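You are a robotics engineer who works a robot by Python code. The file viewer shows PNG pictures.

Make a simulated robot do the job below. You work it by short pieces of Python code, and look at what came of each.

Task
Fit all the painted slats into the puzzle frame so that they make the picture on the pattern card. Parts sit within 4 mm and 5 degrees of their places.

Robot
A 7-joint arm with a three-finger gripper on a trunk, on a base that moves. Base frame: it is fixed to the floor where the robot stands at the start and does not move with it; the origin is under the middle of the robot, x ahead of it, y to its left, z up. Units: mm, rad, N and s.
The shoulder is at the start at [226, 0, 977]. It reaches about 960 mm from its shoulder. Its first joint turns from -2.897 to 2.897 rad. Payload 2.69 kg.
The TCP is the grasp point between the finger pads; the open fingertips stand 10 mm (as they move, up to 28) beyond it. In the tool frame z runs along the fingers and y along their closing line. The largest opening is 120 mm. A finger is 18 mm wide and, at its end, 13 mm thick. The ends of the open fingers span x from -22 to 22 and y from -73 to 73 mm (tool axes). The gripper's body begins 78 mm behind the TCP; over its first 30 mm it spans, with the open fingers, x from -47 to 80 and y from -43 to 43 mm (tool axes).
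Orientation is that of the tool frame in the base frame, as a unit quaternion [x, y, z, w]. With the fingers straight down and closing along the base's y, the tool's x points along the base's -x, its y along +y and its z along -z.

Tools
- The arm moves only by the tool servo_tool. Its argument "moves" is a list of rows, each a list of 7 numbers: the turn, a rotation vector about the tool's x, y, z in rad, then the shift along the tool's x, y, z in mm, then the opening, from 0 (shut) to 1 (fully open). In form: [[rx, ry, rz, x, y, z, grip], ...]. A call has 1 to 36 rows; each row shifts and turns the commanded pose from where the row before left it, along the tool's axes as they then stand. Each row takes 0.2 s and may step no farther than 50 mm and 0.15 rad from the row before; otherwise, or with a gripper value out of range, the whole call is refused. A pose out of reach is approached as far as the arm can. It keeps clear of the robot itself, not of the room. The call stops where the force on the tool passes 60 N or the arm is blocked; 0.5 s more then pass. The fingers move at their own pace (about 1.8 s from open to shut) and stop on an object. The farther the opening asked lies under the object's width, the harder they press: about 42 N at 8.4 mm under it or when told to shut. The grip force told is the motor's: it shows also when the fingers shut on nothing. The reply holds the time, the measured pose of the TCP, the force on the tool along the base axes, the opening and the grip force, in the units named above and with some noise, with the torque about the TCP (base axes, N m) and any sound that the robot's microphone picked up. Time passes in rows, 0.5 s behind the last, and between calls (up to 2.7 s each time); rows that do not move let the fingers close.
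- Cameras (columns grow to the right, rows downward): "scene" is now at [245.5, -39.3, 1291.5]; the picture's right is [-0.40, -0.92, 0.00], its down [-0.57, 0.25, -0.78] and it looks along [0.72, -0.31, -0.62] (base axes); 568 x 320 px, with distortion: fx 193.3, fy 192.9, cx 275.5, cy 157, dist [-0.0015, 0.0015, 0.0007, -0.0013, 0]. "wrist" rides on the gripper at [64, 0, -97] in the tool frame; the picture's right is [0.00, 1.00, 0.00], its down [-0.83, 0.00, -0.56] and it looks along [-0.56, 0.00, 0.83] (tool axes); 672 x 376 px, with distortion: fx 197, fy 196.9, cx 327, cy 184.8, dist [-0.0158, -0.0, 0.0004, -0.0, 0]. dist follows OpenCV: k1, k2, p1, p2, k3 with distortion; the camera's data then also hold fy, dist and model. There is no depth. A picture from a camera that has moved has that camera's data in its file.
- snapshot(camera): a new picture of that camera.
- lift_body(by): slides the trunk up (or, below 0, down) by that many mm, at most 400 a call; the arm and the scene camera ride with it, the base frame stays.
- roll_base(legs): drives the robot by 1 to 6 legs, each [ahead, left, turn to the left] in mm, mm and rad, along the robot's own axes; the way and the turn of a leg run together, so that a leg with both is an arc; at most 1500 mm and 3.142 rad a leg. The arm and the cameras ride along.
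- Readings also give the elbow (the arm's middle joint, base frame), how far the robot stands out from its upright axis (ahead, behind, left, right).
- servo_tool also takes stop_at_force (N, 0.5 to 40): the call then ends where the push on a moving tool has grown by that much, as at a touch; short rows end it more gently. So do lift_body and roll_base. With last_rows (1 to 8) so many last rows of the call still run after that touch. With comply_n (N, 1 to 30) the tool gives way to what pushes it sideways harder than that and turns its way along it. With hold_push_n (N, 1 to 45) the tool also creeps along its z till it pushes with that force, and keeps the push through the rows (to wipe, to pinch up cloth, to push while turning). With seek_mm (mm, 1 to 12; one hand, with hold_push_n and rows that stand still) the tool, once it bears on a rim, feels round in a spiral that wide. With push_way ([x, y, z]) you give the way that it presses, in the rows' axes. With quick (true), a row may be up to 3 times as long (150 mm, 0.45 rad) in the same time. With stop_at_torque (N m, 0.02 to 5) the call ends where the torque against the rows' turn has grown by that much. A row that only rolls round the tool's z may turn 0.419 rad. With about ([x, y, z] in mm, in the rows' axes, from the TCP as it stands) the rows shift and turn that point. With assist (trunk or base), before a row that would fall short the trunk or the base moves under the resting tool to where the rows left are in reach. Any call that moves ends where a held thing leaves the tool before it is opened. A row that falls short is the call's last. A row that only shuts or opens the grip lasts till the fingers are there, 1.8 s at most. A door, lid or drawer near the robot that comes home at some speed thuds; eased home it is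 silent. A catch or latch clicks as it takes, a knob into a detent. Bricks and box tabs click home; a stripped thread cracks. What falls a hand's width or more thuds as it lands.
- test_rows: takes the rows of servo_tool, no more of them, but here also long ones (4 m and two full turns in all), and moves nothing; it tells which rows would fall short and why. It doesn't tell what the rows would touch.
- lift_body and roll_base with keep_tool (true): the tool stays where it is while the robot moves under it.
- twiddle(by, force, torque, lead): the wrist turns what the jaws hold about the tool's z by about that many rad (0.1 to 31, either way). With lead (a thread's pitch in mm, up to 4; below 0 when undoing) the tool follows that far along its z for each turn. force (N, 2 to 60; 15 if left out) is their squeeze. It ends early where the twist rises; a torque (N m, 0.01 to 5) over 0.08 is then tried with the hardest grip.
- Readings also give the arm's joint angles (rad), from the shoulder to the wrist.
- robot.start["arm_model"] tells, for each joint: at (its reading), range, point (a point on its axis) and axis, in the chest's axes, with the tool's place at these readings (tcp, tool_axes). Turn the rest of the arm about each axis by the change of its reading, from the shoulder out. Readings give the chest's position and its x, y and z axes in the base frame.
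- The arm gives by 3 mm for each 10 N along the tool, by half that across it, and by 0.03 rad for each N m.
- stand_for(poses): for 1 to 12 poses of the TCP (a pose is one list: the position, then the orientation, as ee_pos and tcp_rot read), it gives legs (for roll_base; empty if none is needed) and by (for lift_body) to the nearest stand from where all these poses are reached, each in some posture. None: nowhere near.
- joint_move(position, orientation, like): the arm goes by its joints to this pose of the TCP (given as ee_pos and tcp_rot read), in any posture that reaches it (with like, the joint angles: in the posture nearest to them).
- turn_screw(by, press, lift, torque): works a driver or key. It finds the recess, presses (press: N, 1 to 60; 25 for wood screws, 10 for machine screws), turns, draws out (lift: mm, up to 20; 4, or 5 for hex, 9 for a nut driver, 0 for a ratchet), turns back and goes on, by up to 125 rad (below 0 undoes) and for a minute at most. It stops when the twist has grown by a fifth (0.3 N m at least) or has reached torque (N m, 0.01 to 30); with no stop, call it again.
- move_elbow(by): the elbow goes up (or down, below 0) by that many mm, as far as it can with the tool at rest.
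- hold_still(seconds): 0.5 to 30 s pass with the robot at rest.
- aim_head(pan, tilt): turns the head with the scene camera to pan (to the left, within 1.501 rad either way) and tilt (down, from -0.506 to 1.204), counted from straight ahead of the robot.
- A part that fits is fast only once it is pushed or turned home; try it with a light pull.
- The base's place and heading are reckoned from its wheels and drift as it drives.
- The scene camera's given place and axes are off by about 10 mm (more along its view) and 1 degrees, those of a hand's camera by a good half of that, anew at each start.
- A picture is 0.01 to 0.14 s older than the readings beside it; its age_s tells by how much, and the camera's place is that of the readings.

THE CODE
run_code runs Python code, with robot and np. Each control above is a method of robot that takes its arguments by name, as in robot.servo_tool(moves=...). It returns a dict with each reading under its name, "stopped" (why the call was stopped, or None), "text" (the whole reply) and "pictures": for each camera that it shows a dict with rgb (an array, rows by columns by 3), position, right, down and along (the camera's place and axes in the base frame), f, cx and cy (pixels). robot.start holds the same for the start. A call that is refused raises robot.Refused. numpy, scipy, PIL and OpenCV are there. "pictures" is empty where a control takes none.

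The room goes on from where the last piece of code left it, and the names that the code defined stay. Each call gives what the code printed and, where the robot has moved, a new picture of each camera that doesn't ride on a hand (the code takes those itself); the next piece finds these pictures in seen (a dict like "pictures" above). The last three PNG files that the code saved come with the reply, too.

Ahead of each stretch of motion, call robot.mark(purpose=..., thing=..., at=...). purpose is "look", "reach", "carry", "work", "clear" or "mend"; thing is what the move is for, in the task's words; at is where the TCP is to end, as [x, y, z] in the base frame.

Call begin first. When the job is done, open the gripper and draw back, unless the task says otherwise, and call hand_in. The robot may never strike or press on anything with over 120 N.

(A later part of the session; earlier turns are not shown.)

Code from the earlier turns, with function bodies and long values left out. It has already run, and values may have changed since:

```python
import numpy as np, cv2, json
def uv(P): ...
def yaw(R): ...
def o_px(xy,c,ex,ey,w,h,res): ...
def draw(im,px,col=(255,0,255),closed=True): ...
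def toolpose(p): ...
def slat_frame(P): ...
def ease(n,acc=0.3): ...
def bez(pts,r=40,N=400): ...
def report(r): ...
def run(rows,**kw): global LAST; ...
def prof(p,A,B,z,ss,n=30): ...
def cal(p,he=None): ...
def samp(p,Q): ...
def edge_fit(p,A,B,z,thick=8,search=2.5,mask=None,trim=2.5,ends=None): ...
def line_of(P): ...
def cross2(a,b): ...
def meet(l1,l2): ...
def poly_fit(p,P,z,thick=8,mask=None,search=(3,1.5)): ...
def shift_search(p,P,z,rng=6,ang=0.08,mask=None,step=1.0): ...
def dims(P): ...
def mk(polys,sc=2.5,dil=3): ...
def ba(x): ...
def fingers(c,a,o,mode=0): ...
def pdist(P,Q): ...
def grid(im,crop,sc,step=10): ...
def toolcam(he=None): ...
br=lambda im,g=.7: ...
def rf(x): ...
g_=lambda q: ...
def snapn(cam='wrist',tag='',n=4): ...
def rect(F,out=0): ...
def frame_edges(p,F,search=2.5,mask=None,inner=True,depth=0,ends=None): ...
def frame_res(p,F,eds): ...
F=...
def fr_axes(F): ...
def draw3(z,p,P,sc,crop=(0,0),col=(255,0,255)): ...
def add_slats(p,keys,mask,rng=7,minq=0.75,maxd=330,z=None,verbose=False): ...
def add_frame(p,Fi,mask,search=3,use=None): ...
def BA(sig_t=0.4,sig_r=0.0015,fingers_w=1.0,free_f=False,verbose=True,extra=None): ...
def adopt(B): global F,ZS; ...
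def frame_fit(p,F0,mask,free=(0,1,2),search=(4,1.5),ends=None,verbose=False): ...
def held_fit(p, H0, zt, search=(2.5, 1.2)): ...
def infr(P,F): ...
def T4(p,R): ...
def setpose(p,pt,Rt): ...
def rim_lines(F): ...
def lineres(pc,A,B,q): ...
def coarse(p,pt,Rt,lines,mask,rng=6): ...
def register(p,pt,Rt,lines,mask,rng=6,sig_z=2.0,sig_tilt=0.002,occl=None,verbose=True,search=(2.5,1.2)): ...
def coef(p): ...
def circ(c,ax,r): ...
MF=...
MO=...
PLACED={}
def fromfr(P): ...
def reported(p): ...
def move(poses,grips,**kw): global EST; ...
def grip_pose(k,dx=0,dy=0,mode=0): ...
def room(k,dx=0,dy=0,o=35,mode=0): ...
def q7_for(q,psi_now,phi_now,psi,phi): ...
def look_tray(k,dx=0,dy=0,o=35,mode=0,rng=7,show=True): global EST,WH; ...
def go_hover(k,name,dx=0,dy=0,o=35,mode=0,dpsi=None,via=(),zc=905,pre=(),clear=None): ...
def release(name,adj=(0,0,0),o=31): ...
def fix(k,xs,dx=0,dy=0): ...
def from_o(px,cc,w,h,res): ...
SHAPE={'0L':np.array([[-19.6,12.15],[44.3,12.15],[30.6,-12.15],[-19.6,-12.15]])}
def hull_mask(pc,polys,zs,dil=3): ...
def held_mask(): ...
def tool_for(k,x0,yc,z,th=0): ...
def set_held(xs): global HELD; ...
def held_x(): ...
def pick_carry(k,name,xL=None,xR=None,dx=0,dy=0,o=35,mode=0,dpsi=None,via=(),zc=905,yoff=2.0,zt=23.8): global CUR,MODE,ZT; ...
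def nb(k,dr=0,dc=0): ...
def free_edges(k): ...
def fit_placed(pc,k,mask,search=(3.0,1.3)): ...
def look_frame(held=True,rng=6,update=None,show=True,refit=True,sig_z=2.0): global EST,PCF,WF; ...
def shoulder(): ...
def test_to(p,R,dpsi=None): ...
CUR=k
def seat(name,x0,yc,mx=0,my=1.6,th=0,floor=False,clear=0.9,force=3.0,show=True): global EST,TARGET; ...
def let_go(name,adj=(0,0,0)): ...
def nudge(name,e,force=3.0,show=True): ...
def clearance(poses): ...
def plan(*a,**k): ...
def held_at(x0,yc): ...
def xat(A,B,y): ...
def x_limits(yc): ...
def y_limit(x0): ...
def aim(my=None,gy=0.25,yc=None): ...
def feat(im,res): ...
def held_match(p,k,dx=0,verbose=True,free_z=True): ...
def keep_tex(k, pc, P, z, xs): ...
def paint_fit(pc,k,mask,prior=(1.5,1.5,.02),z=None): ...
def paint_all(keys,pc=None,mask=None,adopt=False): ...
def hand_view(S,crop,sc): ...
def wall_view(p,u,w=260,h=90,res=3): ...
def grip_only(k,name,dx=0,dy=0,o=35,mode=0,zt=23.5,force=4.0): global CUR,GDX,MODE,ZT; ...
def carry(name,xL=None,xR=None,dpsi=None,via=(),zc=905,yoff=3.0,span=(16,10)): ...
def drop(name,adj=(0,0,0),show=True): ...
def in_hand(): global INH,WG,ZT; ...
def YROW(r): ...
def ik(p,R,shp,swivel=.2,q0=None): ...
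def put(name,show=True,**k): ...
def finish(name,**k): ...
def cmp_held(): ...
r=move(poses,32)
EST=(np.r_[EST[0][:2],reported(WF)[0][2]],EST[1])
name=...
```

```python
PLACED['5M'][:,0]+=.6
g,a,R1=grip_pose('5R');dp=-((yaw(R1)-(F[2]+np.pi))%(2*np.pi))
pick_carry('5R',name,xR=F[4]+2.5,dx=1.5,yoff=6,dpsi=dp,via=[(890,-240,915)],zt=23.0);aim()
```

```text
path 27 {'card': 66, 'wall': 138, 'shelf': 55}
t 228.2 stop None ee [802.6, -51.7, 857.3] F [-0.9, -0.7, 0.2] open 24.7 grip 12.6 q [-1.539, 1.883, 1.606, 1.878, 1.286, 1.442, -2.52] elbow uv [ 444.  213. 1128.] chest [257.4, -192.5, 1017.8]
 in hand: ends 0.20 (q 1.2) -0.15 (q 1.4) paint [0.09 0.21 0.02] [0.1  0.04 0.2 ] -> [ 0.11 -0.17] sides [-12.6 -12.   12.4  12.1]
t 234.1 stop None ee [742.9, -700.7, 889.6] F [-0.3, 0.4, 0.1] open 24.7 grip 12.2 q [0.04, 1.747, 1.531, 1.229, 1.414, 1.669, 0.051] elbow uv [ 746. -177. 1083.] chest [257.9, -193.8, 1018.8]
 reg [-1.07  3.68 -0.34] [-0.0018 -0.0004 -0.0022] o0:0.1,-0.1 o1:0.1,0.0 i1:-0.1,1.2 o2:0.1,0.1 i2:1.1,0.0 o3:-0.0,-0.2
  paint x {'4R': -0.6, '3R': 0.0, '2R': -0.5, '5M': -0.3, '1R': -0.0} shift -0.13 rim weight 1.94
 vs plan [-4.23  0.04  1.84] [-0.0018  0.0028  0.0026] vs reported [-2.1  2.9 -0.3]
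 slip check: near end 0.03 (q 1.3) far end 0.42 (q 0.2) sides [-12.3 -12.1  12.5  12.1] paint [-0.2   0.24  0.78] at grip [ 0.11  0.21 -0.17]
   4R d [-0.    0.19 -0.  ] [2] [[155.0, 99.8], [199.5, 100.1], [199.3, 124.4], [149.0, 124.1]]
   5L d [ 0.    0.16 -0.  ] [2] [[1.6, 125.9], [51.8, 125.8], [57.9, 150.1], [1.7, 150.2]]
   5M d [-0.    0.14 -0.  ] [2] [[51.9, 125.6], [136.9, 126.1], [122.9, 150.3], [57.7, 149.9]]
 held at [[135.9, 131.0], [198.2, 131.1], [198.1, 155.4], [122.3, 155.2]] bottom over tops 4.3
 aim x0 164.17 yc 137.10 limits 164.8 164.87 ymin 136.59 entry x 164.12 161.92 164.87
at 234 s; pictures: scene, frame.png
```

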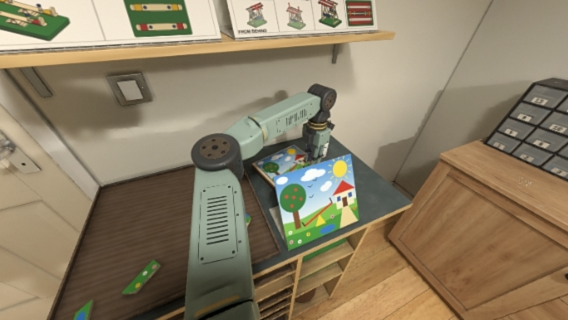

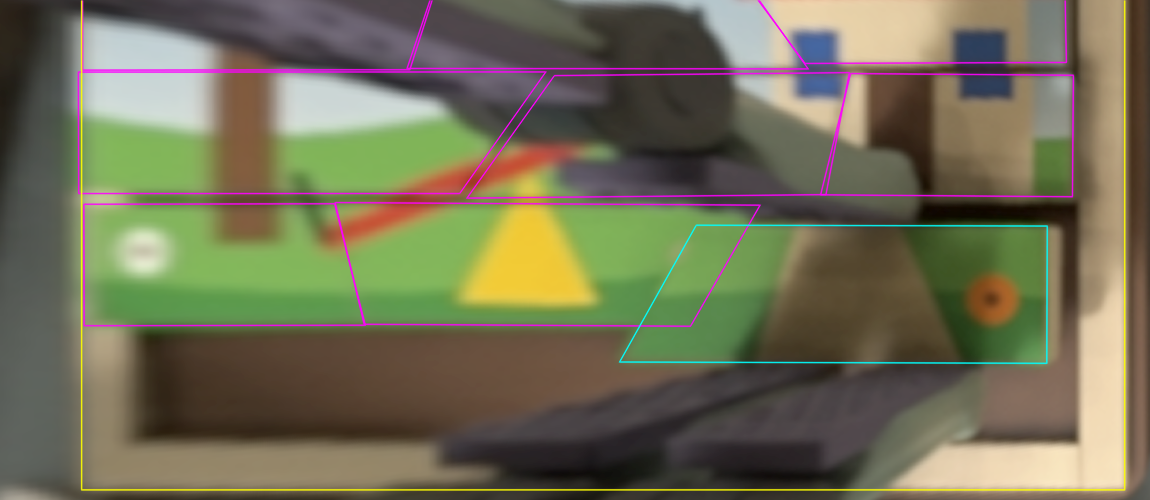

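```python
if finish(name):
    name='bottom left slat (flowers)';print(room('6L'));g,a,R1=grip_pose('6L');dp=(yaw(R1)-yaw(EST[1]))%(2*np.pi);go_hover('6L',name,dpsi=dp,via=[(885,-240,915)])
```

```text
aim x0 164.17 yc 137.10 limits 164.8 164.87 ymin 136.59 entry x 164.12 161.92 164.87
t 235.9 stop None ee [747.2, -700.8, 880.5] F [0.6, -0.1, 0.2] open 24.7 grip 12.7 q [0.045, 1.74, 1.545, 1.215, 1.429, 1.66, 0.065] elbow uv [ 745. -182. 1082.] chest [258.0, -193.8, 1018.8]
 reg [0.53 0.18 0.46] [-0.0013 -0.0017 -0.0025] o0:0.2,-0.0 o1:0.0,-0.0 i1:0.1,0.1 o2:0.1,0.1 i2:-0.0,0.0 o3:-0.2,-0.2 i3:0.0,0.2
  paint x {'4R': -0.3, '3R': 0.0, '2R': -0.1, '5M': -0.2, '1R': 0.1} shift -0.06 rim weight 1.71
 vs plan [-0.12 -0.53 -0.85] [0.0017 0.0013 0.0025] vs reported [-0.4  2.5  0.1]
 held at [[136.6, 124.3], [198.9, 124.5], [198.9, 148.8], [123.0, 148.6]] bottom over tops -3.3
 to go (tool) [0.12 0.54 0.84] turn 0.0025 of 8 rows
t 236.5 stop None ee [747.2, -700.8, 880.5] F [0.1, -0.2, -0.5] open 31.2 grip 0.1 q [0.044, 1.74, 1.545, 1.215, 1.429, 1.658, 0.065] elbow uv [ 745. -182. 1082.] chest [257.9, -193.8, 1018.8]
  !! ['mean force: [0.23, 0.01, 0.22]']
 reg [0.14 0.13 0.01] [ 0.0003 -0.0011  0.0002] o0:0.4,-0.1 o1:-0.0,-0.0 i1:-0.1,-0.1 o2:0.0,0.1 i2:0.0,0.0 o3:-0.3,-0.2
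  paint x {'4R': -0.2, '3R': -0.1, '2R': -0.1, '5M': -0.6, '1R': -0.0} shift -0.09 rim weight 1.48
 vs plan [-0.05 -0.14  0.03] [ 0.0011 -0.0003 -0.0002] vs reported [-0.2  2.6  0. ]
   5R d [-0.    0.11  0.01] [2] [[136.8, 124.1], [199.1, 124.9], [198.7, 149.2], [122.9, 148.3]]
  paint: moved [0.3  0.14] turn -0.0 sd [0.04 0.11 0.18]
[(36.8, 'front'), (130.2, 'left')]
 path 28 {'card': 69, 'wall': 141, 'shelf': 55}
t 242.5 stop None ee [696.5, -111.4, 877.2] F [-0.4, -0.4, 0.0] open 35.2 grip 0.0 q [-1.717, 1.878, 1.429, 2.265, 1.246, 1.48, -2.841] elbow uv [ 380.  216. 1134.] chest [257.3, -193.5, 1020.6]
6L arrive err [-2.4 -5.3  2.5] [0.002 0.    0.002] moved [-1.5 -2.5] score 5.4 x [-38.6  26.7  42.3 -38.3] w 24.3 24.3 [0.8, 0.9, 1.3, 1.1]
 room [(35.9, 'front'), (133.0, 'left')]
at 243 s; pictures: scene, frame.png, hover.png
```

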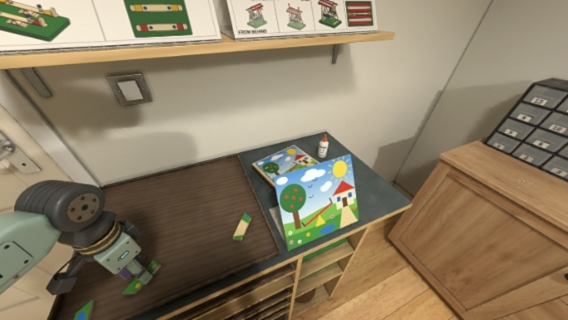

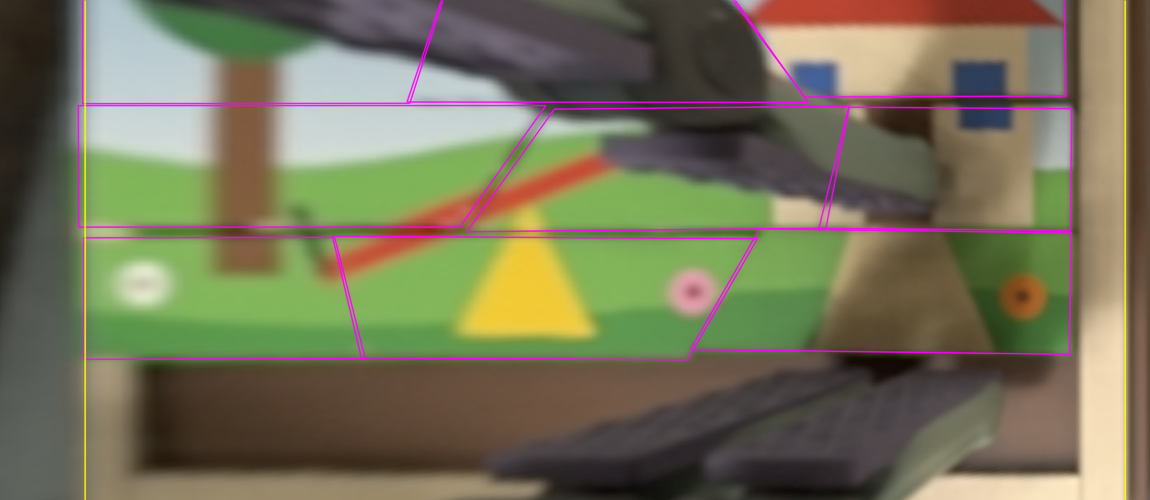

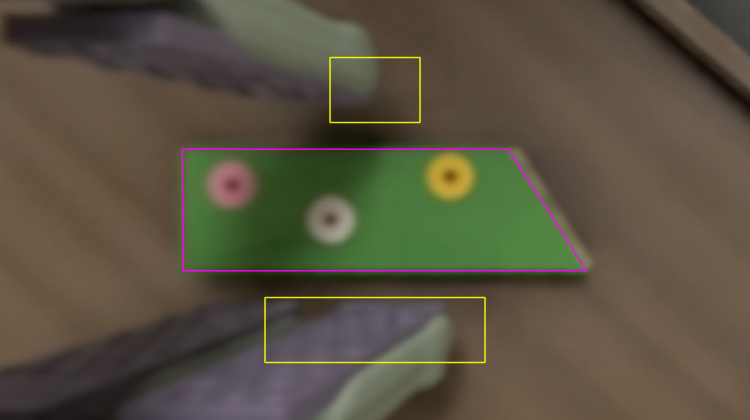

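```python
import inspect
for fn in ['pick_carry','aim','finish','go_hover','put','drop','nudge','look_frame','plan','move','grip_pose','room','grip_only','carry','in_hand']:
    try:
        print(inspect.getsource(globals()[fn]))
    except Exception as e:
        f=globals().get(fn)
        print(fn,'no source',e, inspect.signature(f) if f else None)
print(F, YROW(6))
for k in ['5L','5M','5R']:
    print(k,np.round(PLACED[k],1).tolist())
for k in ['6L','6M','6R']:
    print(k,np.round(SHAPE[k],1).tolist() if k in SHAPE else None)
```

```text
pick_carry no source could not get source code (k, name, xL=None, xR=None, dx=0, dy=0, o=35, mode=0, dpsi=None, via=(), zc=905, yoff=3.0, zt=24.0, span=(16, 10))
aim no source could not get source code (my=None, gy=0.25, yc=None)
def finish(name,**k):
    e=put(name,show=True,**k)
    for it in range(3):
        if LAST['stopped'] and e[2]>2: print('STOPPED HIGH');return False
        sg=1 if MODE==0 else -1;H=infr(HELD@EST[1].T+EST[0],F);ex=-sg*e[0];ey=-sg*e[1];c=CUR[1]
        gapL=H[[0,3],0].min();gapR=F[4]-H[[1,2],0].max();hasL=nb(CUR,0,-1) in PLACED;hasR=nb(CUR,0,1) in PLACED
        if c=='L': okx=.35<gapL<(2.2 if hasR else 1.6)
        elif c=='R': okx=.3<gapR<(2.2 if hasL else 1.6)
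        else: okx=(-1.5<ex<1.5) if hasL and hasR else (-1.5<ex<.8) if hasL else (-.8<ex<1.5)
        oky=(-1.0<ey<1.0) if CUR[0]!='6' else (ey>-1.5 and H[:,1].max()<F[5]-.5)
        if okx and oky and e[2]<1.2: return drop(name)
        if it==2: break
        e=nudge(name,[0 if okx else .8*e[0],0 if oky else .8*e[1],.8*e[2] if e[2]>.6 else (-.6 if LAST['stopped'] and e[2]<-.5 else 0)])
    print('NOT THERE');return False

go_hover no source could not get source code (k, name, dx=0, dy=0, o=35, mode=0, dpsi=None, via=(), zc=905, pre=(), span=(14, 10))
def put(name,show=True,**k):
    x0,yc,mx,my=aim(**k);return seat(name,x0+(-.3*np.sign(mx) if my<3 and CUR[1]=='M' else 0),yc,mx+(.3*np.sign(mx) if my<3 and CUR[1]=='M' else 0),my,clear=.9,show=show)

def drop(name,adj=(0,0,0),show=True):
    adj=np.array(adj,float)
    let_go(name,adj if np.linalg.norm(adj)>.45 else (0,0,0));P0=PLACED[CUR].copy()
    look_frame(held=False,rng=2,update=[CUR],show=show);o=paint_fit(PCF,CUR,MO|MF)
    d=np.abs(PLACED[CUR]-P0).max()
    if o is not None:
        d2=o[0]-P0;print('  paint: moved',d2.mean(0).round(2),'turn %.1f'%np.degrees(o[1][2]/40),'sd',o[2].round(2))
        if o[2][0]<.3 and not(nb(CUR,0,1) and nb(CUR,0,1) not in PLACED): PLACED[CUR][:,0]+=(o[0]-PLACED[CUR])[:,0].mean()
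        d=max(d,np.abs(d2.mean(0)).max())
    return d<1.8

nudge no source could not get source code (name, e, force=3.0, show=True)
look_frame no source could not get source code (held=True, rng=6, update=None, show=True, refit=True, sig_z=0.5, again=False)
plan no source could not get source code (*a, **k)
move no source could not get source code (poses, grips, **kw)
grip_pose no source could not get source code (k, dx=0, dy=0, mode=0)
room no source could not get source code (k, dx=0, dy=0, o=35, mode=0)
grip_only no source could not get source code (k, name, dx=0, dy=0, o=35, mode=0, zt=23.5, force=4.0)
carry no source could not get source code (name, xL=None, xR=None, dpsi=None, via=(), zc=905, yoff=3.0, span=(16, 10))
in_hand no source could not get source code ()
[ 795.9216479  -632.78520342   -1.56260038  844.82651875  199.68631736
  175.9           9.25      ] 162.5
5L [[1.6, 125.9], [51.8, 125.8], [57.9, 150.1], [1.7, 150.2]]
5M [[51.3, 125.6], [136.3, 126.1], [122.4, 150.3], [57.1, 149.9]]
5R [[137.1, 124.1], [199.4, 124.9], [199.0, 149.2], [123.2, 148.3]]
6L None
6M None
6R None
at 243 s; pictures: none, as the robot has not moved
```

```python
g,a,R1=grip_pose('6L');dp=-((yaw(R1)-(F[2]+np.pi))%(2*np.pi));print(np.degrees(dp))
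pick_carry('6L',name,xL=4,dx=-1,yoff=3.5,dpsi=dp,via=[(885,-240,915)],zt=23.0);print(aim())
```

```text
-206.9684784349543
 path 28 {'card': 15, 'wall': 151, 'shelf': 55}
t 243.9 stop None ee [697.6, -109.3, 857.6] F [0.0, 0.0, 0.9] open 24.2 grip 12.8 q [-1.71, 1.861, 1.48, 2.278, 1.293, 1.452, -2.845] elbow uv [ 381.  218. 1125.] chest [257.2, -193.5, 1020.6]
 in hand: ends 0.04 (q 0.7) -0.23 (q 1.3) paint [ 0.21  0.08 -0.48] [0.11 0.03 0.16] -> [ 0.15 -0.37] sides [-12.4 -12.2  12.4  12. ]
t 250.0 stop None ee [717.3, -573.6, 887.6] F [0.6, 0.5, -0.5] open 24.2 grip 12.6 q [-0.332, 1.71, 1.426, 1.731, 1.412, 1.693, -0.096] elbow uv [ 745.  -46. 1076.] chest [257.5, -194.1, 1020.9]
 reg [0.66 2.33 0.29] [-0.0002  0.0003  0.0014] o2:0.5,0.2 i2:0.8,0.4 o3:0.0,-0.0
  paint x {'5M': -0.2, '4L': 0.0, '4M': 0.1, '3M': -6.5, '3L': -0.1} shift -0.06 rim weight 1.00
 vs plan [-3.73 -1.27  2.07] [ 0.002  -0.0007 -0.0048] vs reported [0.1 0.8 0.3]
 slip check: near end -0.02 (q 0.8) far end 0.27 (q 0.9) sides [-12.3 -12.1  12.3  12.8] paint [ 0.16  0.11 -0.06] at grip [ 0.15  0.08 -0.37]
   5M d [ 0.   -0.15 -0.  ] [2] [[51.2, 125.6], [136.2, 125.9], [122.3, 150.1], [57.0, 149.9]]
 held at [[0.4, 152.7], [65.5, 152.4], [81.2, 176.6], [0.5, 177.0]] bottom over tops 4.3
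 aim x0 38.20 yc 162.63 limits 37.3 None ymin 162.38 entry x 39.00 37.3 None
(np.float64(38.19678591446895), np.float64(162.63366574289702), np.float64(0.7999999999999972), 1.8)
at 250 s; pictures: scene, frame.png
```

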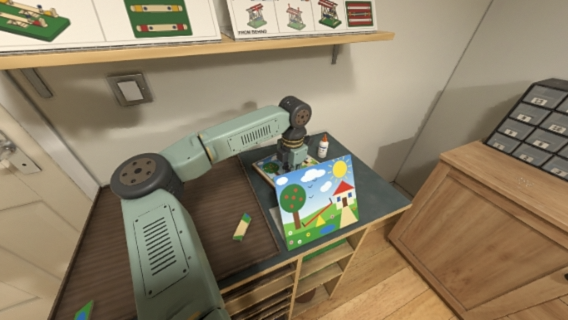

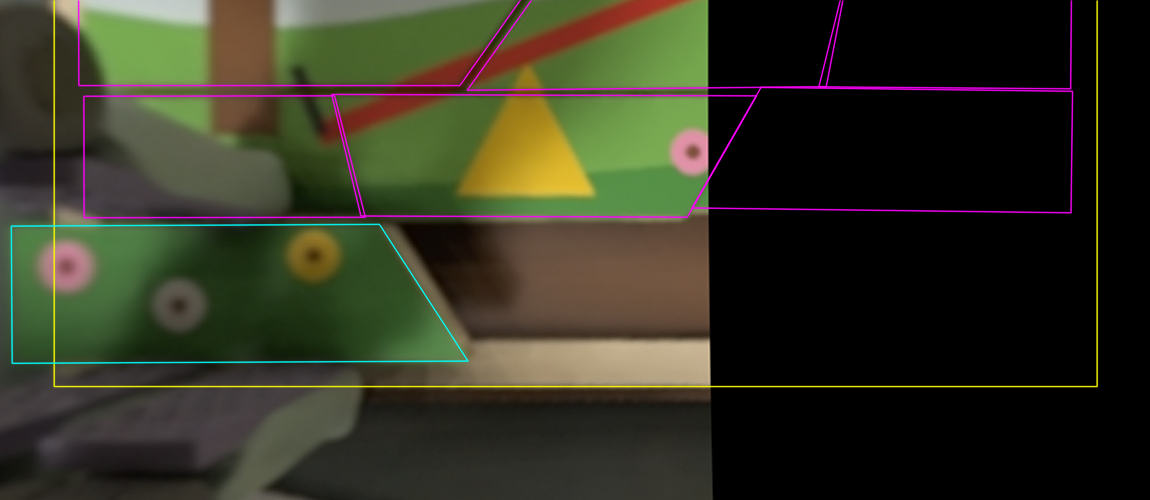

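```python
ok=finish(name);print(ok)
```

```text
aim x0 38.20 yc 162.63 limits 37.3 None ymin 162.38 entry x 39.00 37.3 None
t 251.3 stop None ee [720.4, -575.1, 880.3] F [0.4, 0.5, -0.1] open 24.2 grip 12.3 q [-0.33, 1.7, 1.44, 1.731, 1.426, 1.681, -0.086] elbow uv [ 745.  -46. 1072.] chest [257.7, -194.0, 1020.8]
 reg [ 0.09 -0.79  0.15] [-0.0001  0.0004 -0.0024] o0:0.1,-0.1 o2:0.6,0.1 i2:1.1,0.6 o3:-0.0,0.0
  paint x {'5M': 0.2, '4L': -0.1, '4M': 0.4, '3M': -6.3, '3L': -0.2} shift 0.10 rim weight 1.00
 vs plan [ 0.7  -0.08 -0.33] [-0.0004  0.0001  0.0024] vs reported [-0.2  1.5 -0. ]
 held at [[1.6, 150.3], [66.8, 150.5], [82.3, 174.8], [1.6, 174.6]] bottom over tops -3.6
 to go (tool) [-0.7   0.08  0.33] turn 0.0024 of 6 rows
t 251.9 stop None ee [720.4, -575.2, 880.4] F [-0.1, -0.4, -0.1] open 31.4 grip 0.0 q [-0.326, 1.7, 1.442, 1.723, 1.419, 1.686, -0.08] elbow uv [ 744.  -48. 1072.] chest [257.6, -194.0, 1020.9]
  !! ['mean force: [-0.05, 0.03, 0.29]']
 reg [-0.05  0.51 -0.46] [ 0.0007  0.0039 -0.003 ] o0:0.2,-0.5 o2:0.4,0.3 i2:0.9,0.7 o3:0.0,-0.0
  paint x {'5M': -0.2, '4L': -0.1, '4M': 0.1, '3M': -6.2, '3L': 0.0} shift -0.08 rim weight 1.00
 vs plan [-0.43  0.05  0.5 ] [-0.0039 -0.0007  0.003 ] vs reported [-0.1  1.2 -0.4]
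   6L d [-0.14  0.09 -0.  ] [1] [[1.5, 150.5], [66.7, 150.5], [82.2, 174.8], [1.4, 174.8]]
  paint: moved [-0.17  0.09] turn 0.2 sd [0.04 0.04 0.09]
True
at 252 s; pictures: scene, frame.png
```

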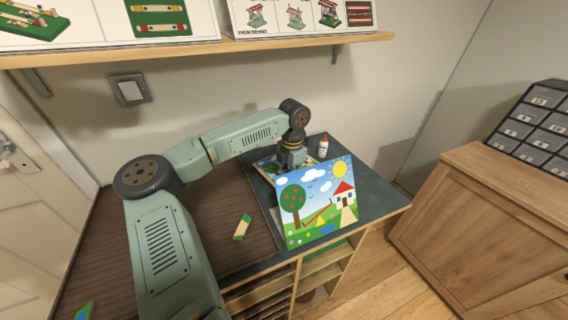

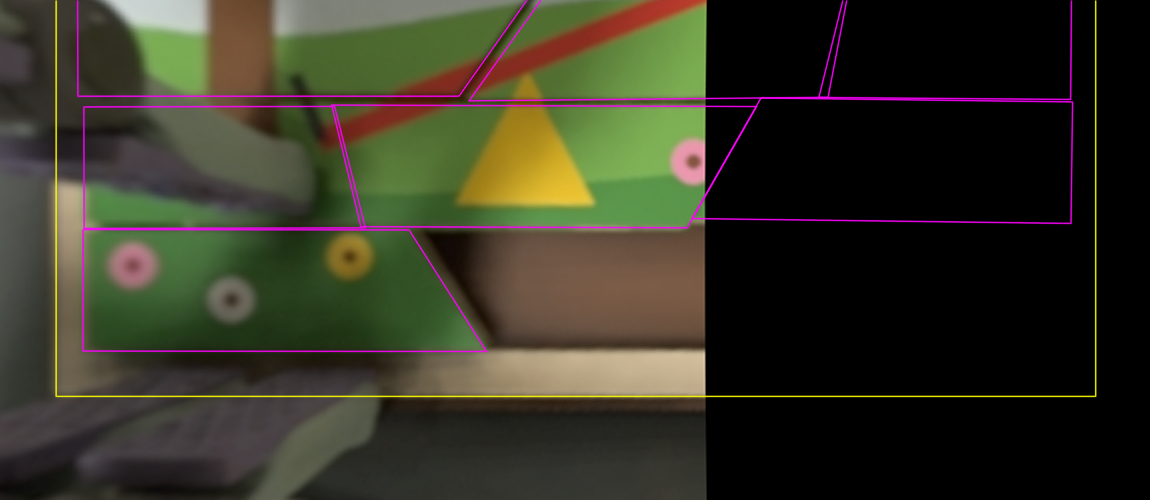

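```python
name='bottom middle slat (pond)'
g,a,R1=grip_pose('6M');print(uv(g),np.degrees(yaw(R1)),np.degrees(yaw(EST[1])),np.degrees((yaw(R1)-yaw(EST[1])+np.pi)%(2*np.pi)-np.pi))
print(room('6M'))
r=go_hover('6M',name,via=[(885,-240,915)]);print(r)
```

```text
Traceback (most recent call last):
  File "code108", line 2, in <module>
    g,a,R1=grip_pose('6M');print(uv(g),np.degrees(yaw(R1)),np.degrees(yaw(EST[1])),np.degrees((yaw(R1)-yaw(EST[1])+np.pi)%(2*np.pi)-np.pi))
                                 ~~^^^
  File "code4", line 15, in uv
    def uv(P): P=np.array(P,float).reshape(-1,3);return np.c_[P@U,P@V,P[:,2]].round(0)
                 ~~~~~~~~~~~~~~~~~~~~~~~~~^^^^^^
ValueError: cannot reshape array of size 2 into shape (3)
at 252 s; pictures: none, as the robot has not moved
```

```python
print(g,np.degrees(yaw(R1)),np.degrees(yaw(EST[1])),np.degrees((yaw(R1)-yaw(EST[1])+np.pi)%(2*np.pi)-np.pi))
print(room('6M'))
r=go_hover('6M',name,via=[(885,-240,915)]);print(r)
```

```text
[685.76324346   5.53097777] -13.908884550290642 -269.8392157204179 -104.06966882987273
[(6.2, 'front'), (29.9, 'left')]
 path 17 {'card': 18, 'wall': 188, 'shelf': 55}
t 255.8 stop None ee [684.9, 3.8, 875.1] F [-0.9, 0.1, -0.6] open 35.2 grip 0.0 q [-1.894, 1.618, 1.34, 2.147, 1.408, 1.733, 2.878] elbow uv [ 316.  224. 1046.] chest [257.6, -194.0, 1021.2]
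6M arrive err [-1.2 -2.5  1. ] [ 0.003 -0.006 -0.   ] moved [-1.1  0.7] score 5.9 x [-30.6  27.9  16.  -15.1] w 24.2 24.2 [1.6, 1.4, 1.1, 1.3]
 room [(4.7, 'front'), (29.5, 'left')]
None
at 256 s; pictures: scene, hover.png
```

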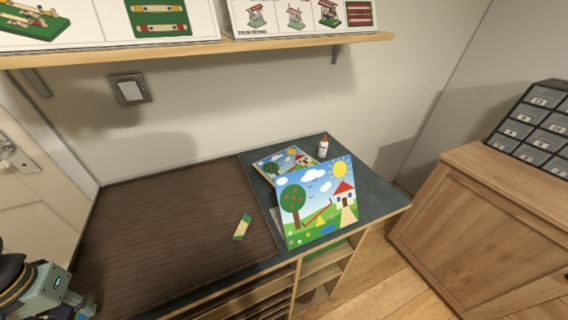

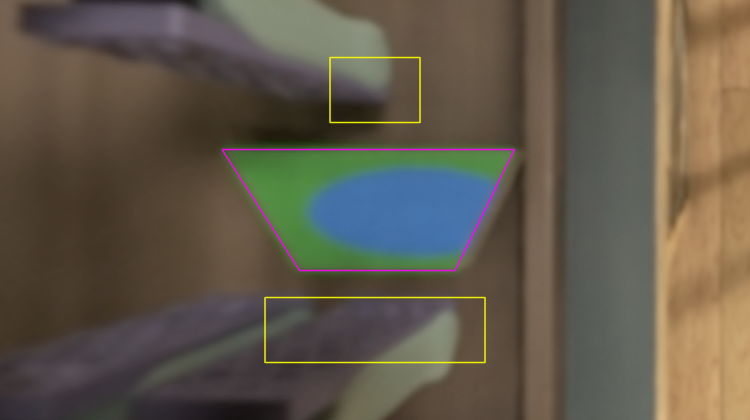

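```python
pick_carry('6M',name,xL=69.5,dx=-0.5,yoff=3.5,via=[(885,-240,915)],zt=23.0);print(aim())
```

```text
path 19 {'card': 29, 'wall': 186, 'shelf': 55}
t 257.4 stop None ee [685.7, 7.2, 858.1] F [0.6, 0.7, 0.7] open 24.8 grip 13.0 q [-1.894, 1.6, 1.382, 2.147, 1.445, 1.716, 2.869] elbow uv [ 314.  224. 1038.] chest [257.7, -194.0, 1021.1]
 in hand: ends 0.34 (q 1.4) -0.05 (q 1.0) paint [-0.07  0.03  0.4 ] [0.23 0.03 0.32] -> [0.04 0.14] sides [-12.4 -11.9  12.   11.8]
t 261.6 stop None ee [719.2, -633.8, 889.7] F [0.2, 0.1, -0.2] open 24.8 grip 12.6 q [-0.171, 1.876, 1.609, 1.546, 1.262, 1.548, -0.042] elbow uv [ 739. -106. 1123.] chest [257.5, -193.7, 1017.1]
 reg [ 0.2   2.24 -0.2 ] [ 0.0005  0.0006 -0.0008] o0:0.1,-0.2 o2:0.1,0.0 i2:0.1,0.1 o3:-0.1,0.1
  paint x {'5R': 0.4, '5M': -0.1, '4M': -0.8, '4R': 0.3, '3M': -0.4, '3R': -0.2, '6L': 0.5} shift 0.43 rim weight 0.13
 vs plan [-3.5  -1.08  0.46] [-0.0013 -0.0024 -0.0032] vs reported [-0.7  1.8 -0.2]
 slip check: near end -0.14 (q 1.4) far end -0.14 (q 0.6) sides [-12.5 -11.8  13.2  12.8] paint [-0.2  -0.    0.28] at grip [0.04 0.03 0.14]
   5R d [-0.01  0.59  0.01] [2] [[137.4, 124.6], [199.7, 125.7], [199.3, 150.0], [123.5, 148.6]]
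   6L d [-0.   -0.04 -0.  ] [2] [[1.8, 150.5], [67.0, 150.4], [82.6, 174.7], [1.8, 174.8]]
 held at [[65.9, 152.9], [124.4, 152.7], [112.6, 177.0], [81.5, 177.1]] bottom over tops 5.4
 aim x0 97.51 yc 162.51 limits 97.06 None ymin 162.26 entry x 99.96 98.21 None
(np.float64(97.50572112908831), np.float64(162.50948082626627), np.float64(2.4542655350838487), 1.8)
at 262 s; pictures: scene, frame.png
```

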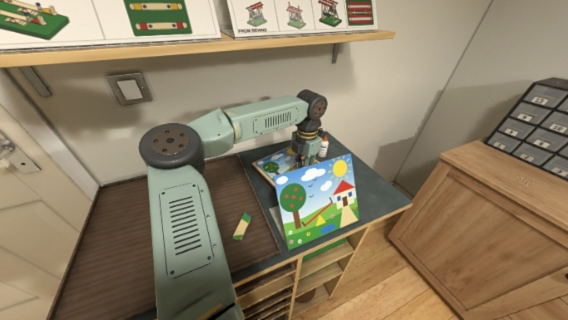

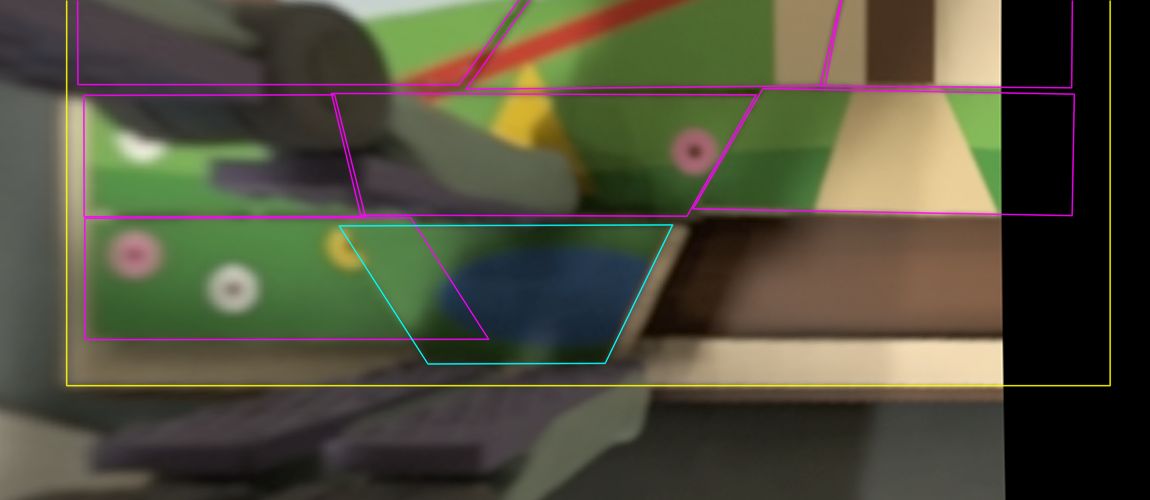

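```python
def put(name,show=True,px=0,**k):
    x0,yc,mx,my=aim(**k);s=(.3*np.sign(mx) if my<3 and CUR[1]=='M' else 0)
    return seat(name,x0-s+px,yc,mx+s-px,my,clear=.9,show=show)
ok=finish(name,px=-0.6);print(ok)
```

```text
aim x0 97.51 yc 162.51 limits 97.06 None ymin 162.26 entry x 99.96 98.21 None
t 263.5 stop None ee [722.0, -634.5, 881.4] F [0.7, -0.6, -0.3] open 24.8 grip 12.8 q [-0.168, 1.864, 1.62, 1.545, 1.276, 1.536, -0.03] elbow uv [ 740. -106. 1120.] chest [257.5, -193.7, 1017.0]
 reg [ 0.01 -0.89  0.02] [ 0.0002  0.0004 -0.0063] o0:0.1,-0.1 o2:0.1,0.1 i2:0.2,0.0 o3:0.1,-0.1
  paint x {'5R': 0.1, '5M': 0.1, '4M': -0.3, '4R': 0.1, '3R': -0.2, '3M': -0.2, '6L': 0.3} shift 0.36 rim weight 0.13
 vs plan [ 0.53  0.   -0.53] [-0.0004 -0.0002  0.0063] vs reported [-1.   2.3 -0.5]
 held at [[67.1, 150.2], [125.6, 150.6], [113.6, 174.8], [82.5, 174.6]] bottom over tops -3.9
 to go (tool) [-0.53  0.    0.53] turn 0.0063 of 8 rows
t 264.1 stop None ee [722.0, -634.5, 881.4] F [-0.7, -0.6, -0.1] open 31.2 grip 0.1 q [-0.168, 1.864, 1.62, 1.545, 1.274, 1.536, -0.03] elbow uv [ 740. -106. 1120.] chest [257.4, -193.7, 1017.0]
  !! ['mean force: [-0.22, -0.08, -0.28]']
 reg [ 0.02 -0.6  -0.12] [ 0.0002  0.0007 -0.0004] o0:0.0,-0.1 o2:0.1,0.0 i2:0.1,0.1 o3:0.1,-0.1
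  paint x {'5R': 0.1, '5M': 0.0, '4M': -0.1, '4R': 0.1, '3R': -0.0, '3M': -0.0, '6L': -0.1} shift 0.58 rim weight 0.08
 vs plan [ 0.02 -0.02 -0.13] [-0.0007 -0.0002  0.0004] vs reported [-1.   2.2 -0.4]
   6M d [-0.03 -0.02  0.  ] [1] [[67.2, 150.1], [125.7, 150.6], [113.5, 174.8], [82.4, 174.5]]
  paint: moved [0.15 0.28] turn 1.1 sd [0.08 0.04 0.16]
True
at 264 s; pictures: scene, frame.png
```

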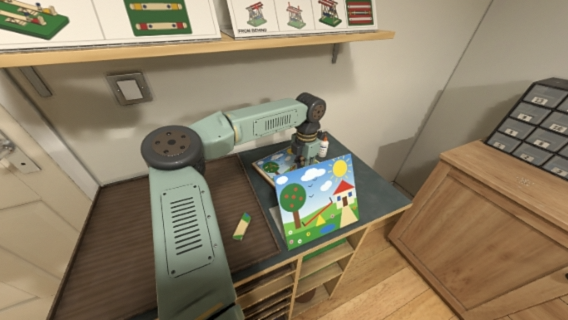

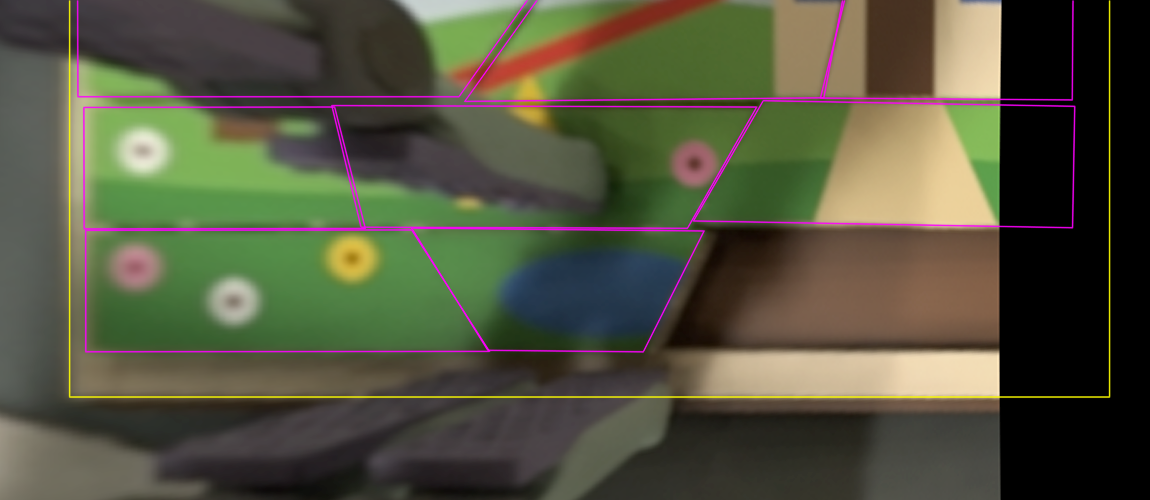

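```python
name='bottom right slat (lower path)'
g,a,R1=grip_pose('6R');print(g,np.degrees((yaw(R1)-yaw(EST[1])+np.pi)%(2*np.pi)-np.pi))
print(room('6R'))
r=go_hover('6R',name,via=[(885,-260,915),(800,-185,912)]);print(r)
```

```text
[ 679.60278517 -364.13274819] -142.26620994819174
[(38.9, 'right'), (81.1, 'front')]
 path 20 {'card': 32, 'wall': 186, 'shelf': 55}
t 268.6 stop None ee [678.2, -367.9, 873.9] F [-0.7, -0.3, -0.8] open 35.2 grip 0.1 q [-0.942, 1.674, 1.344, 2.272, 1.347, 1.677, 2.461] elbow uv [ 633.  137. 1065.] chest [258.2, -193.8, 1020.7]
6R arrive err [-2.5 -4.2 -0.1] [ 0.002 -0.002  0.005] moved [-1.9 -3.3] score 8.9 x [-32.1  40.9  40.8 -43.7] w 24.3 24.5 [1.3, 1.0, 1.4, 1.2]
 room [(35.3, 'right'), (79.8, 'front')]
None
at 269 s; pictures: scene, hover.png
```

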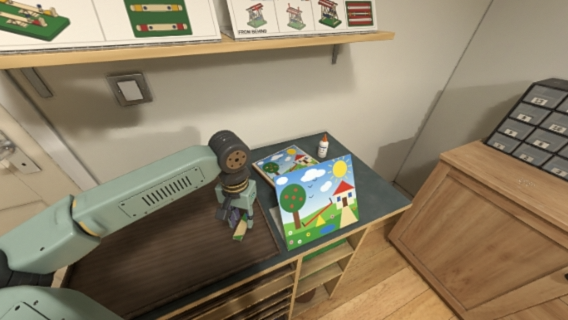

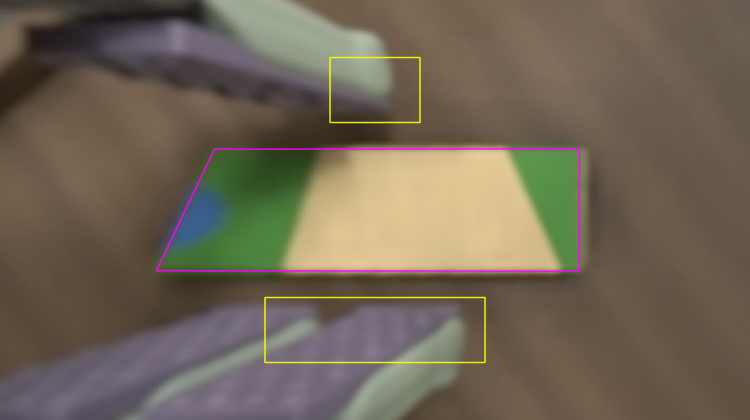

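```python
pick_carry('6R',name,xR=F[4]+2.5,yoff=6,via=[(800,-180,912),(890,-260,915)],zt=23.0);print(aim())
```

```text
path 20 {'card': 35, 'wall': 179, 'shelf': 55}
t 270.0 stop None ee [677.7, -366.7, 859.8] F [-0.3, -0.5, -0.6] open 24.5 grip 13.2 q [-0.949, 1.649, 1.382, 2.281, 1.386, 1.656, 2.475] elbow uv [ 631.  141. 1056.] chest [258.2, -193.8, 1020.6]
 in hand: ends 0.03 (q 1.0) 0.30 (q 1.2) paint [-0.03  0.05  0.25] [0.09 0.06 0.15] -> [0.   0.26] sides [-12.5 -12.   12.2  12. ]
t 274.5 stop None ee [716.9, -692.6, 892.9] F [-0.4, 0.0, -0.4] open 24.5 grip 12.4 q [0.009, 1.892, 1.689, 1.342, 1.229, 1.525, 0.003] elbow uv [ 735. -167. 1131.] chest [258.2, -193.8, 1020.6]
 reg [ 0.57  3.43 -0.23] [-0.0001  0.0006 -0.0026] o0:-0.3,-0.0 o1:0.1,0.1 i1:0.3,1.6 o2:-0.0,-0.0
  paint x {'5R': -0.2, '4R': -0.1, '3R': 0.4, '4M': -0.5, '6M': -0.3, '2R': 0.0, '3M': 0.1} shift -0.12 rim weight 1.27
 vs plan [-5.09 -1.27 -2.29] [-0.0021  0.0053  0.0019] vs reported [-0.1  1.5 -0.2]
 slip check: near end -0.06 (q 0.9) far end -0.45 (q 0.7) sides [-12.2 -12.1  13.8  13.7] paint [-0.33  0.05  0.85] at grip [0.   0.05 0.26]
   6L d [ 0.    0.07 -0.  ] [2] [[2.0, 150.6], [67.1, 150.5], [82.8, 174.7], [2.0, 174.9]]
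 held at [[124.3, 155.1], [197.2, 155.2], [197.2, 179.5], [112.6, 179.3]] bottom over tops 8.0
 aim x0 158.14 yc 162.50 limits 157.42 158.84 ymin 162.15 entry x 157.11 154.91 158.84
(np.float64(158.14367593037167), 162.5, np.float64(-1.0320210569764185), 5.0)
at 274 s; pictures: scene, frame.png
```

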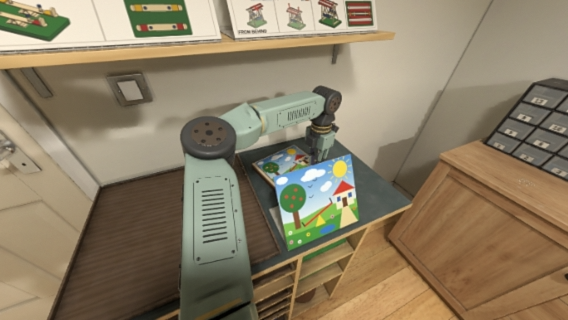

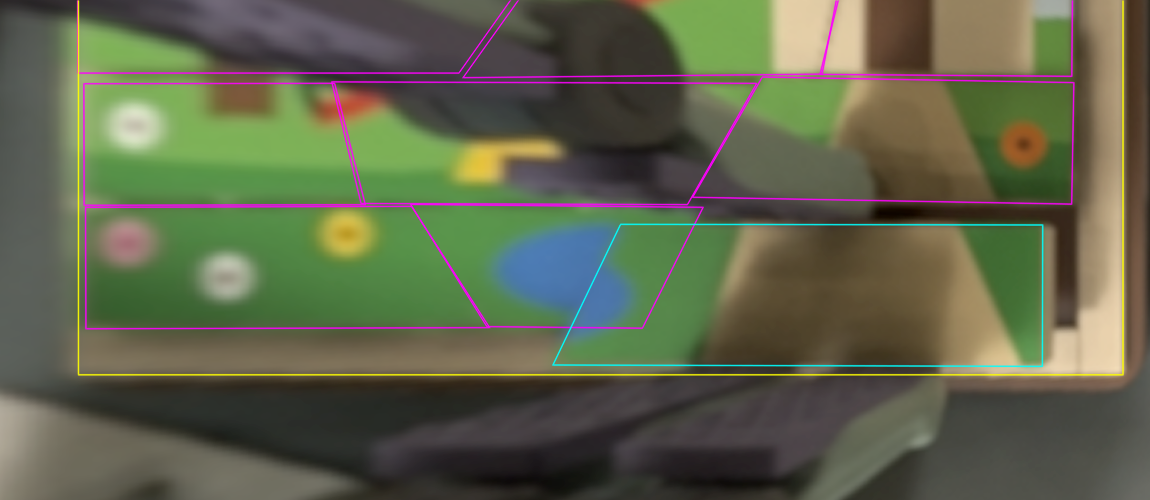

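```python
ok=finish(name);print(ok)
```

```text
aim x0 158.14 yc 162.50 limits 157.42 158.84 ymin 162.15 entry x 157.11 154.91 158.84
t 276.5 stop stopped in row 8: the force on the tool changed by as much as was asked; the commanded pose now lies on the row's line, as far along as the tool got ee [719.9, -695.1, 879.5] F [0.1, 0.0, 0.2] open 24.5 grip 12.8 q [0.014, 1.878, 1.707, 1.34, 1.246, 1.513, 0.005] elbow uv [ 738. -170. 1126.] chest [258.3, -193.8, 1020.6]
  !! ["stopped in row 8: the force on the tool changed by as much as was asked; the commanded pose now lies on the row's line, as far along as the tool got"]
 reg [-1.95  1.25  0.44] [-0.0004 -0.0007 -0.0042] o0:-0.4,0.6 o1:0.2,-0.0 i1:-0.0,0.6 o2:-0.0,0.1
  paint x {'5R': -0.1, '4R': -0.2, '3R': 0.0, '4M': -0.4, '6M': -0.8, '5M': -1.7, '2R': 0.0, '3M': 0.0} shift -0.12 rim weight 1.47
 vs plan [-1.15  1.94  0.05] [0.0007 0.0004 0.0042] vs reported [-0.5  3.3  0.9]
 held at [[125.0, 152.1], [197.9, 152.4], [197.8, 176.7], [113.2, 176.4]] bottom over tops -4.6
 to go (tool) [ 1.14 -1.95 -0.05] turn 0.0042 of 8 rows
t 277.2 stop None ee [720.2, -694.8, 879.6] F [0.1, -0.6, 2.3] open 24.5 grip 12.9 q [0.017, 1.874, 1.707, 1.332, 1.241, 1.518, 0.002] elbow uv [ 739. -170. 1122.] chest [258.1, -193.8, 1020.7]
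 reg [-1.58  0.39 -0.19] [-0.0002  0.0008  0.0048] o0:-0.3,-0.1 o1:0.2,0.0 i1:0.1,0.5 o2:-0.1,0.1
  paint x {'5R': -0.5, '4R': 0.1, '3R': 0.0, '4M': 0.1, '6M': 0.6, '5M': -0.8, '2R': -0.0, '3M': 0.2} shift -0.02 rim weight 1.50
 vs plan [-0.38  1.58  0.38] [-0.0008  0.0002 -0.0048] vs reported [-0.7  3.1 -0. ]
 held at [[124.5, 152.5], [197.4, 152.1], [197.5, 176.4], [113.0, 176.8]] bottom over tops -5.0
 to go (tool) [ 1.53 -1.96 -0.43] turn -0.0048
t 277.9 stop None ee [721.3, -694.2, 879.6] F [-1.5, -0.2, 2.4] open 24.5 grip 12.3 q [0.017, 1.874, 1.707, 1.326, 1.243, 1.518, 0.016] elbow uv [ 739. -172. 1124.] chest [258.1, -193.7, 1020.7]
 reg [ 0.21  0.06 -0.32] [-0.0003  0.0004 -0.0024] o0:0.0,-0.1 o1:-0.1,0.1 o2:0.1,-0.2
  paint x {'5R': -0.0, '4R': -0.1, '3R': -0.0, '4M': 0.0, '6M': -0.4, '5M': -1.4, '2R': -0.1, '3M': -0.1} shift -0.09 rim weight 1.00
 vs plan [ 0.02 -0.21 -0.01] [-0.0004  0.0003  0.0024] vs reported [-0.3  2.9 -0.7]
 held at [[124.6, 150.5], [197.5, 150.6], [197.5, 174.9], [112.9, 174.7]] bottom over tops -5.0
 to go (tool) [ 1.5  -0.19 -0.42] turn 0.0024
t 278.5 stop None ee [723.0, -694.7, 879.4] F [-1.0, 1.2, 2.7] open 31.0 grip 0.0 q [0.019, 1.873, 1.707, 1.325, 1.244, 1.52, 0.016] elbow uv [ 739. -172. 1124.] chest [258.1, -193.7, 1020.7]
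  !! ['mean force: [-1.0, 0.43, 2.64]']
 reg [ 0.69 -0.26 -0.  ] [ 0.0005  0.0002 -0.0017] o1:0.1,-0.1 o2:-0.1,0.1
  paint x {'5R': 0.1, '4R': -0.0, '3R': 0.1, '6M': -0.5, '5M': -1.7, '2R': 0.1, '3M': -0.3} shift 0.00 rim weight 1.00
 vs plan [ 0.26 -0.69  0.  ] [-0.0002 -0.0005  0.0017] vs reported [-1.3  3.   0. ]
   6R d [ 0.   0.1 -0. ] [2] [[124.5, 150.7], [197.5, 150.6], [197.5, 174.9], [112.9, 175.0]]
  paint: moved [0.64 0.5 ] turn -0.9 sd [0.06 0.08 0.12]
True
at 279 s; pictures: scene, frame.png
```

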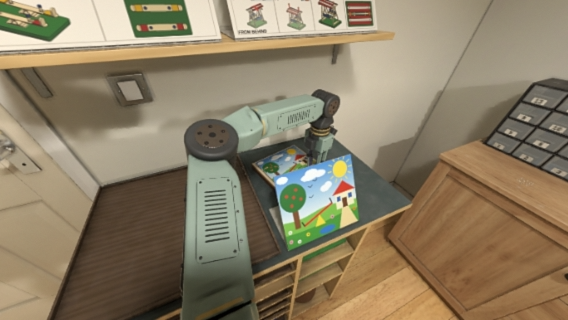

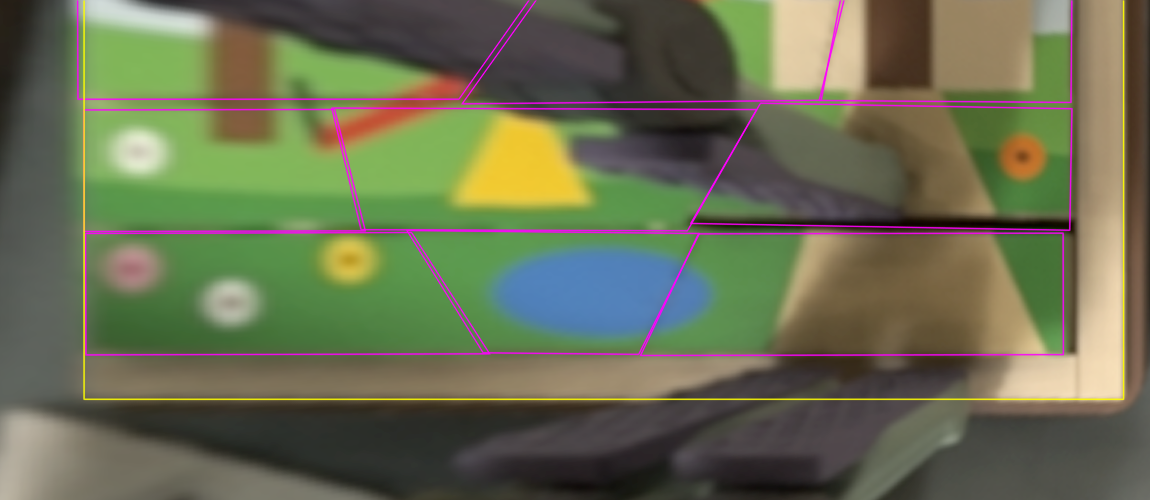

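```python
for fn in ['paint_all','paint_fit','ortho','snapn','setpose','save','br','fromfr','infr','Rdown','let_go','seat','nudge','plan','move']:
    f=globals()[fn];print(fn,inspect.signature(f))
print(type(PCF),list(PCF.keys()) if isinstance(PCF,dict) else None)
print(EST[0],infr(EST[0][None],F))
r=paint_all(['0R','1R','2R','3R','4R','5R','6R','2M','3M','4M','5M','6M','6L','5L'],mask=MO|MF);print(r)
from PIL import Image
im=PCF['rgb'];Image.fromarray(np.uint8(np.clip(im,0,255))).resize((1344,752),Image.BICUBIC).save('w.png')
```

```text
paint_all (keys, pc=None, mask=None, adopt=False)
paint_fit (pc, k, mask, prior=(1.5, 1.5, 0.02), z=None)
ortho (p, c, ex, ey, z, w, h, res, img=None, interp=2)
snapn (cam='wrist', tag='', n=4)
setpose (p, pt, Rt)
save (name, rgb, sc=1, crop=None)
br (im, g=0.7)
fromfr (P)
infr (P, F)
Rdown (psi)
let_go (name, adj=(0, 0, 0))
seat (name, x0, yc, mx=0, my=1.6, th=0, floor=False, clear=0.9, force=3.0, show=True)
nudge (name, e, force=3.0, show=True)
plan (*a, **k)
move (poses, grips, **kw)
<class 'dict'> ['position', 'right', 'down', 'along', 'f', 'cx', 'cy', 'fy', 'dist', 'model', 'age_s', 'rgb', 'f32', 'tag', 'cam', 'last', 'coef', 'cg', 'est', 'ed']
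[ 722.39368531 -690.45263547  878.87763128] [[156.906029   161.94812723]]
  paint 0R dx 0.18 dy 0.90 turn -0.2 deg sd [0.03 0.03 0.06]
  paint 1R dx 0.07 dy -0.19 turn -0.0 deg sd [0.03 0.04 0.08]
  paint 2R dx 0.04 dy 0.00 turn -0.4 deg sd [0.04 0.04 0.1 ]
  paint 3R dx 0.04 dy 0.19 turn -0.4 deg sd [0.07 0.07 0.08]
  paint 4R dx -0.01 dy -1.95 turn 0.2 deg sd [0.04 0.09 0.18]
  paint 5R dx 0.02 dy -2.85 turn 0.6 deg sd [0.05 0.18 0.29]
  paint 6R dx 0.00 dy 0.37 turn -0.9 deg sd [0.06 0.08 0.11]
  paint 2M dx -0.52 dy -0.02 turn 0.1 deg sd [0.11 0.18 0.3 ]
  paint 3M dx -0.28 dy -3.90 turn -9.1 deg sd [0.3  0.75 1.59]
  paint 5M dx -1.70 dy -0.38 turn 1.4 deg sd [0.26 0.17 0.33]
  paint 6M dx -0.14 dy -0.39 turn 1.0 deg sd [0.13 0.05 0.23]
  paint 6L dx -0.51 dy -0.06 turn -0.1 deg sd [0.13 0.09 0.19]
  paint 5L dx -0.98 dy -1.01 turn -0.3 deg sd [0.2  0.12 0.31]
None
at 279 s; pictures: w.png
```

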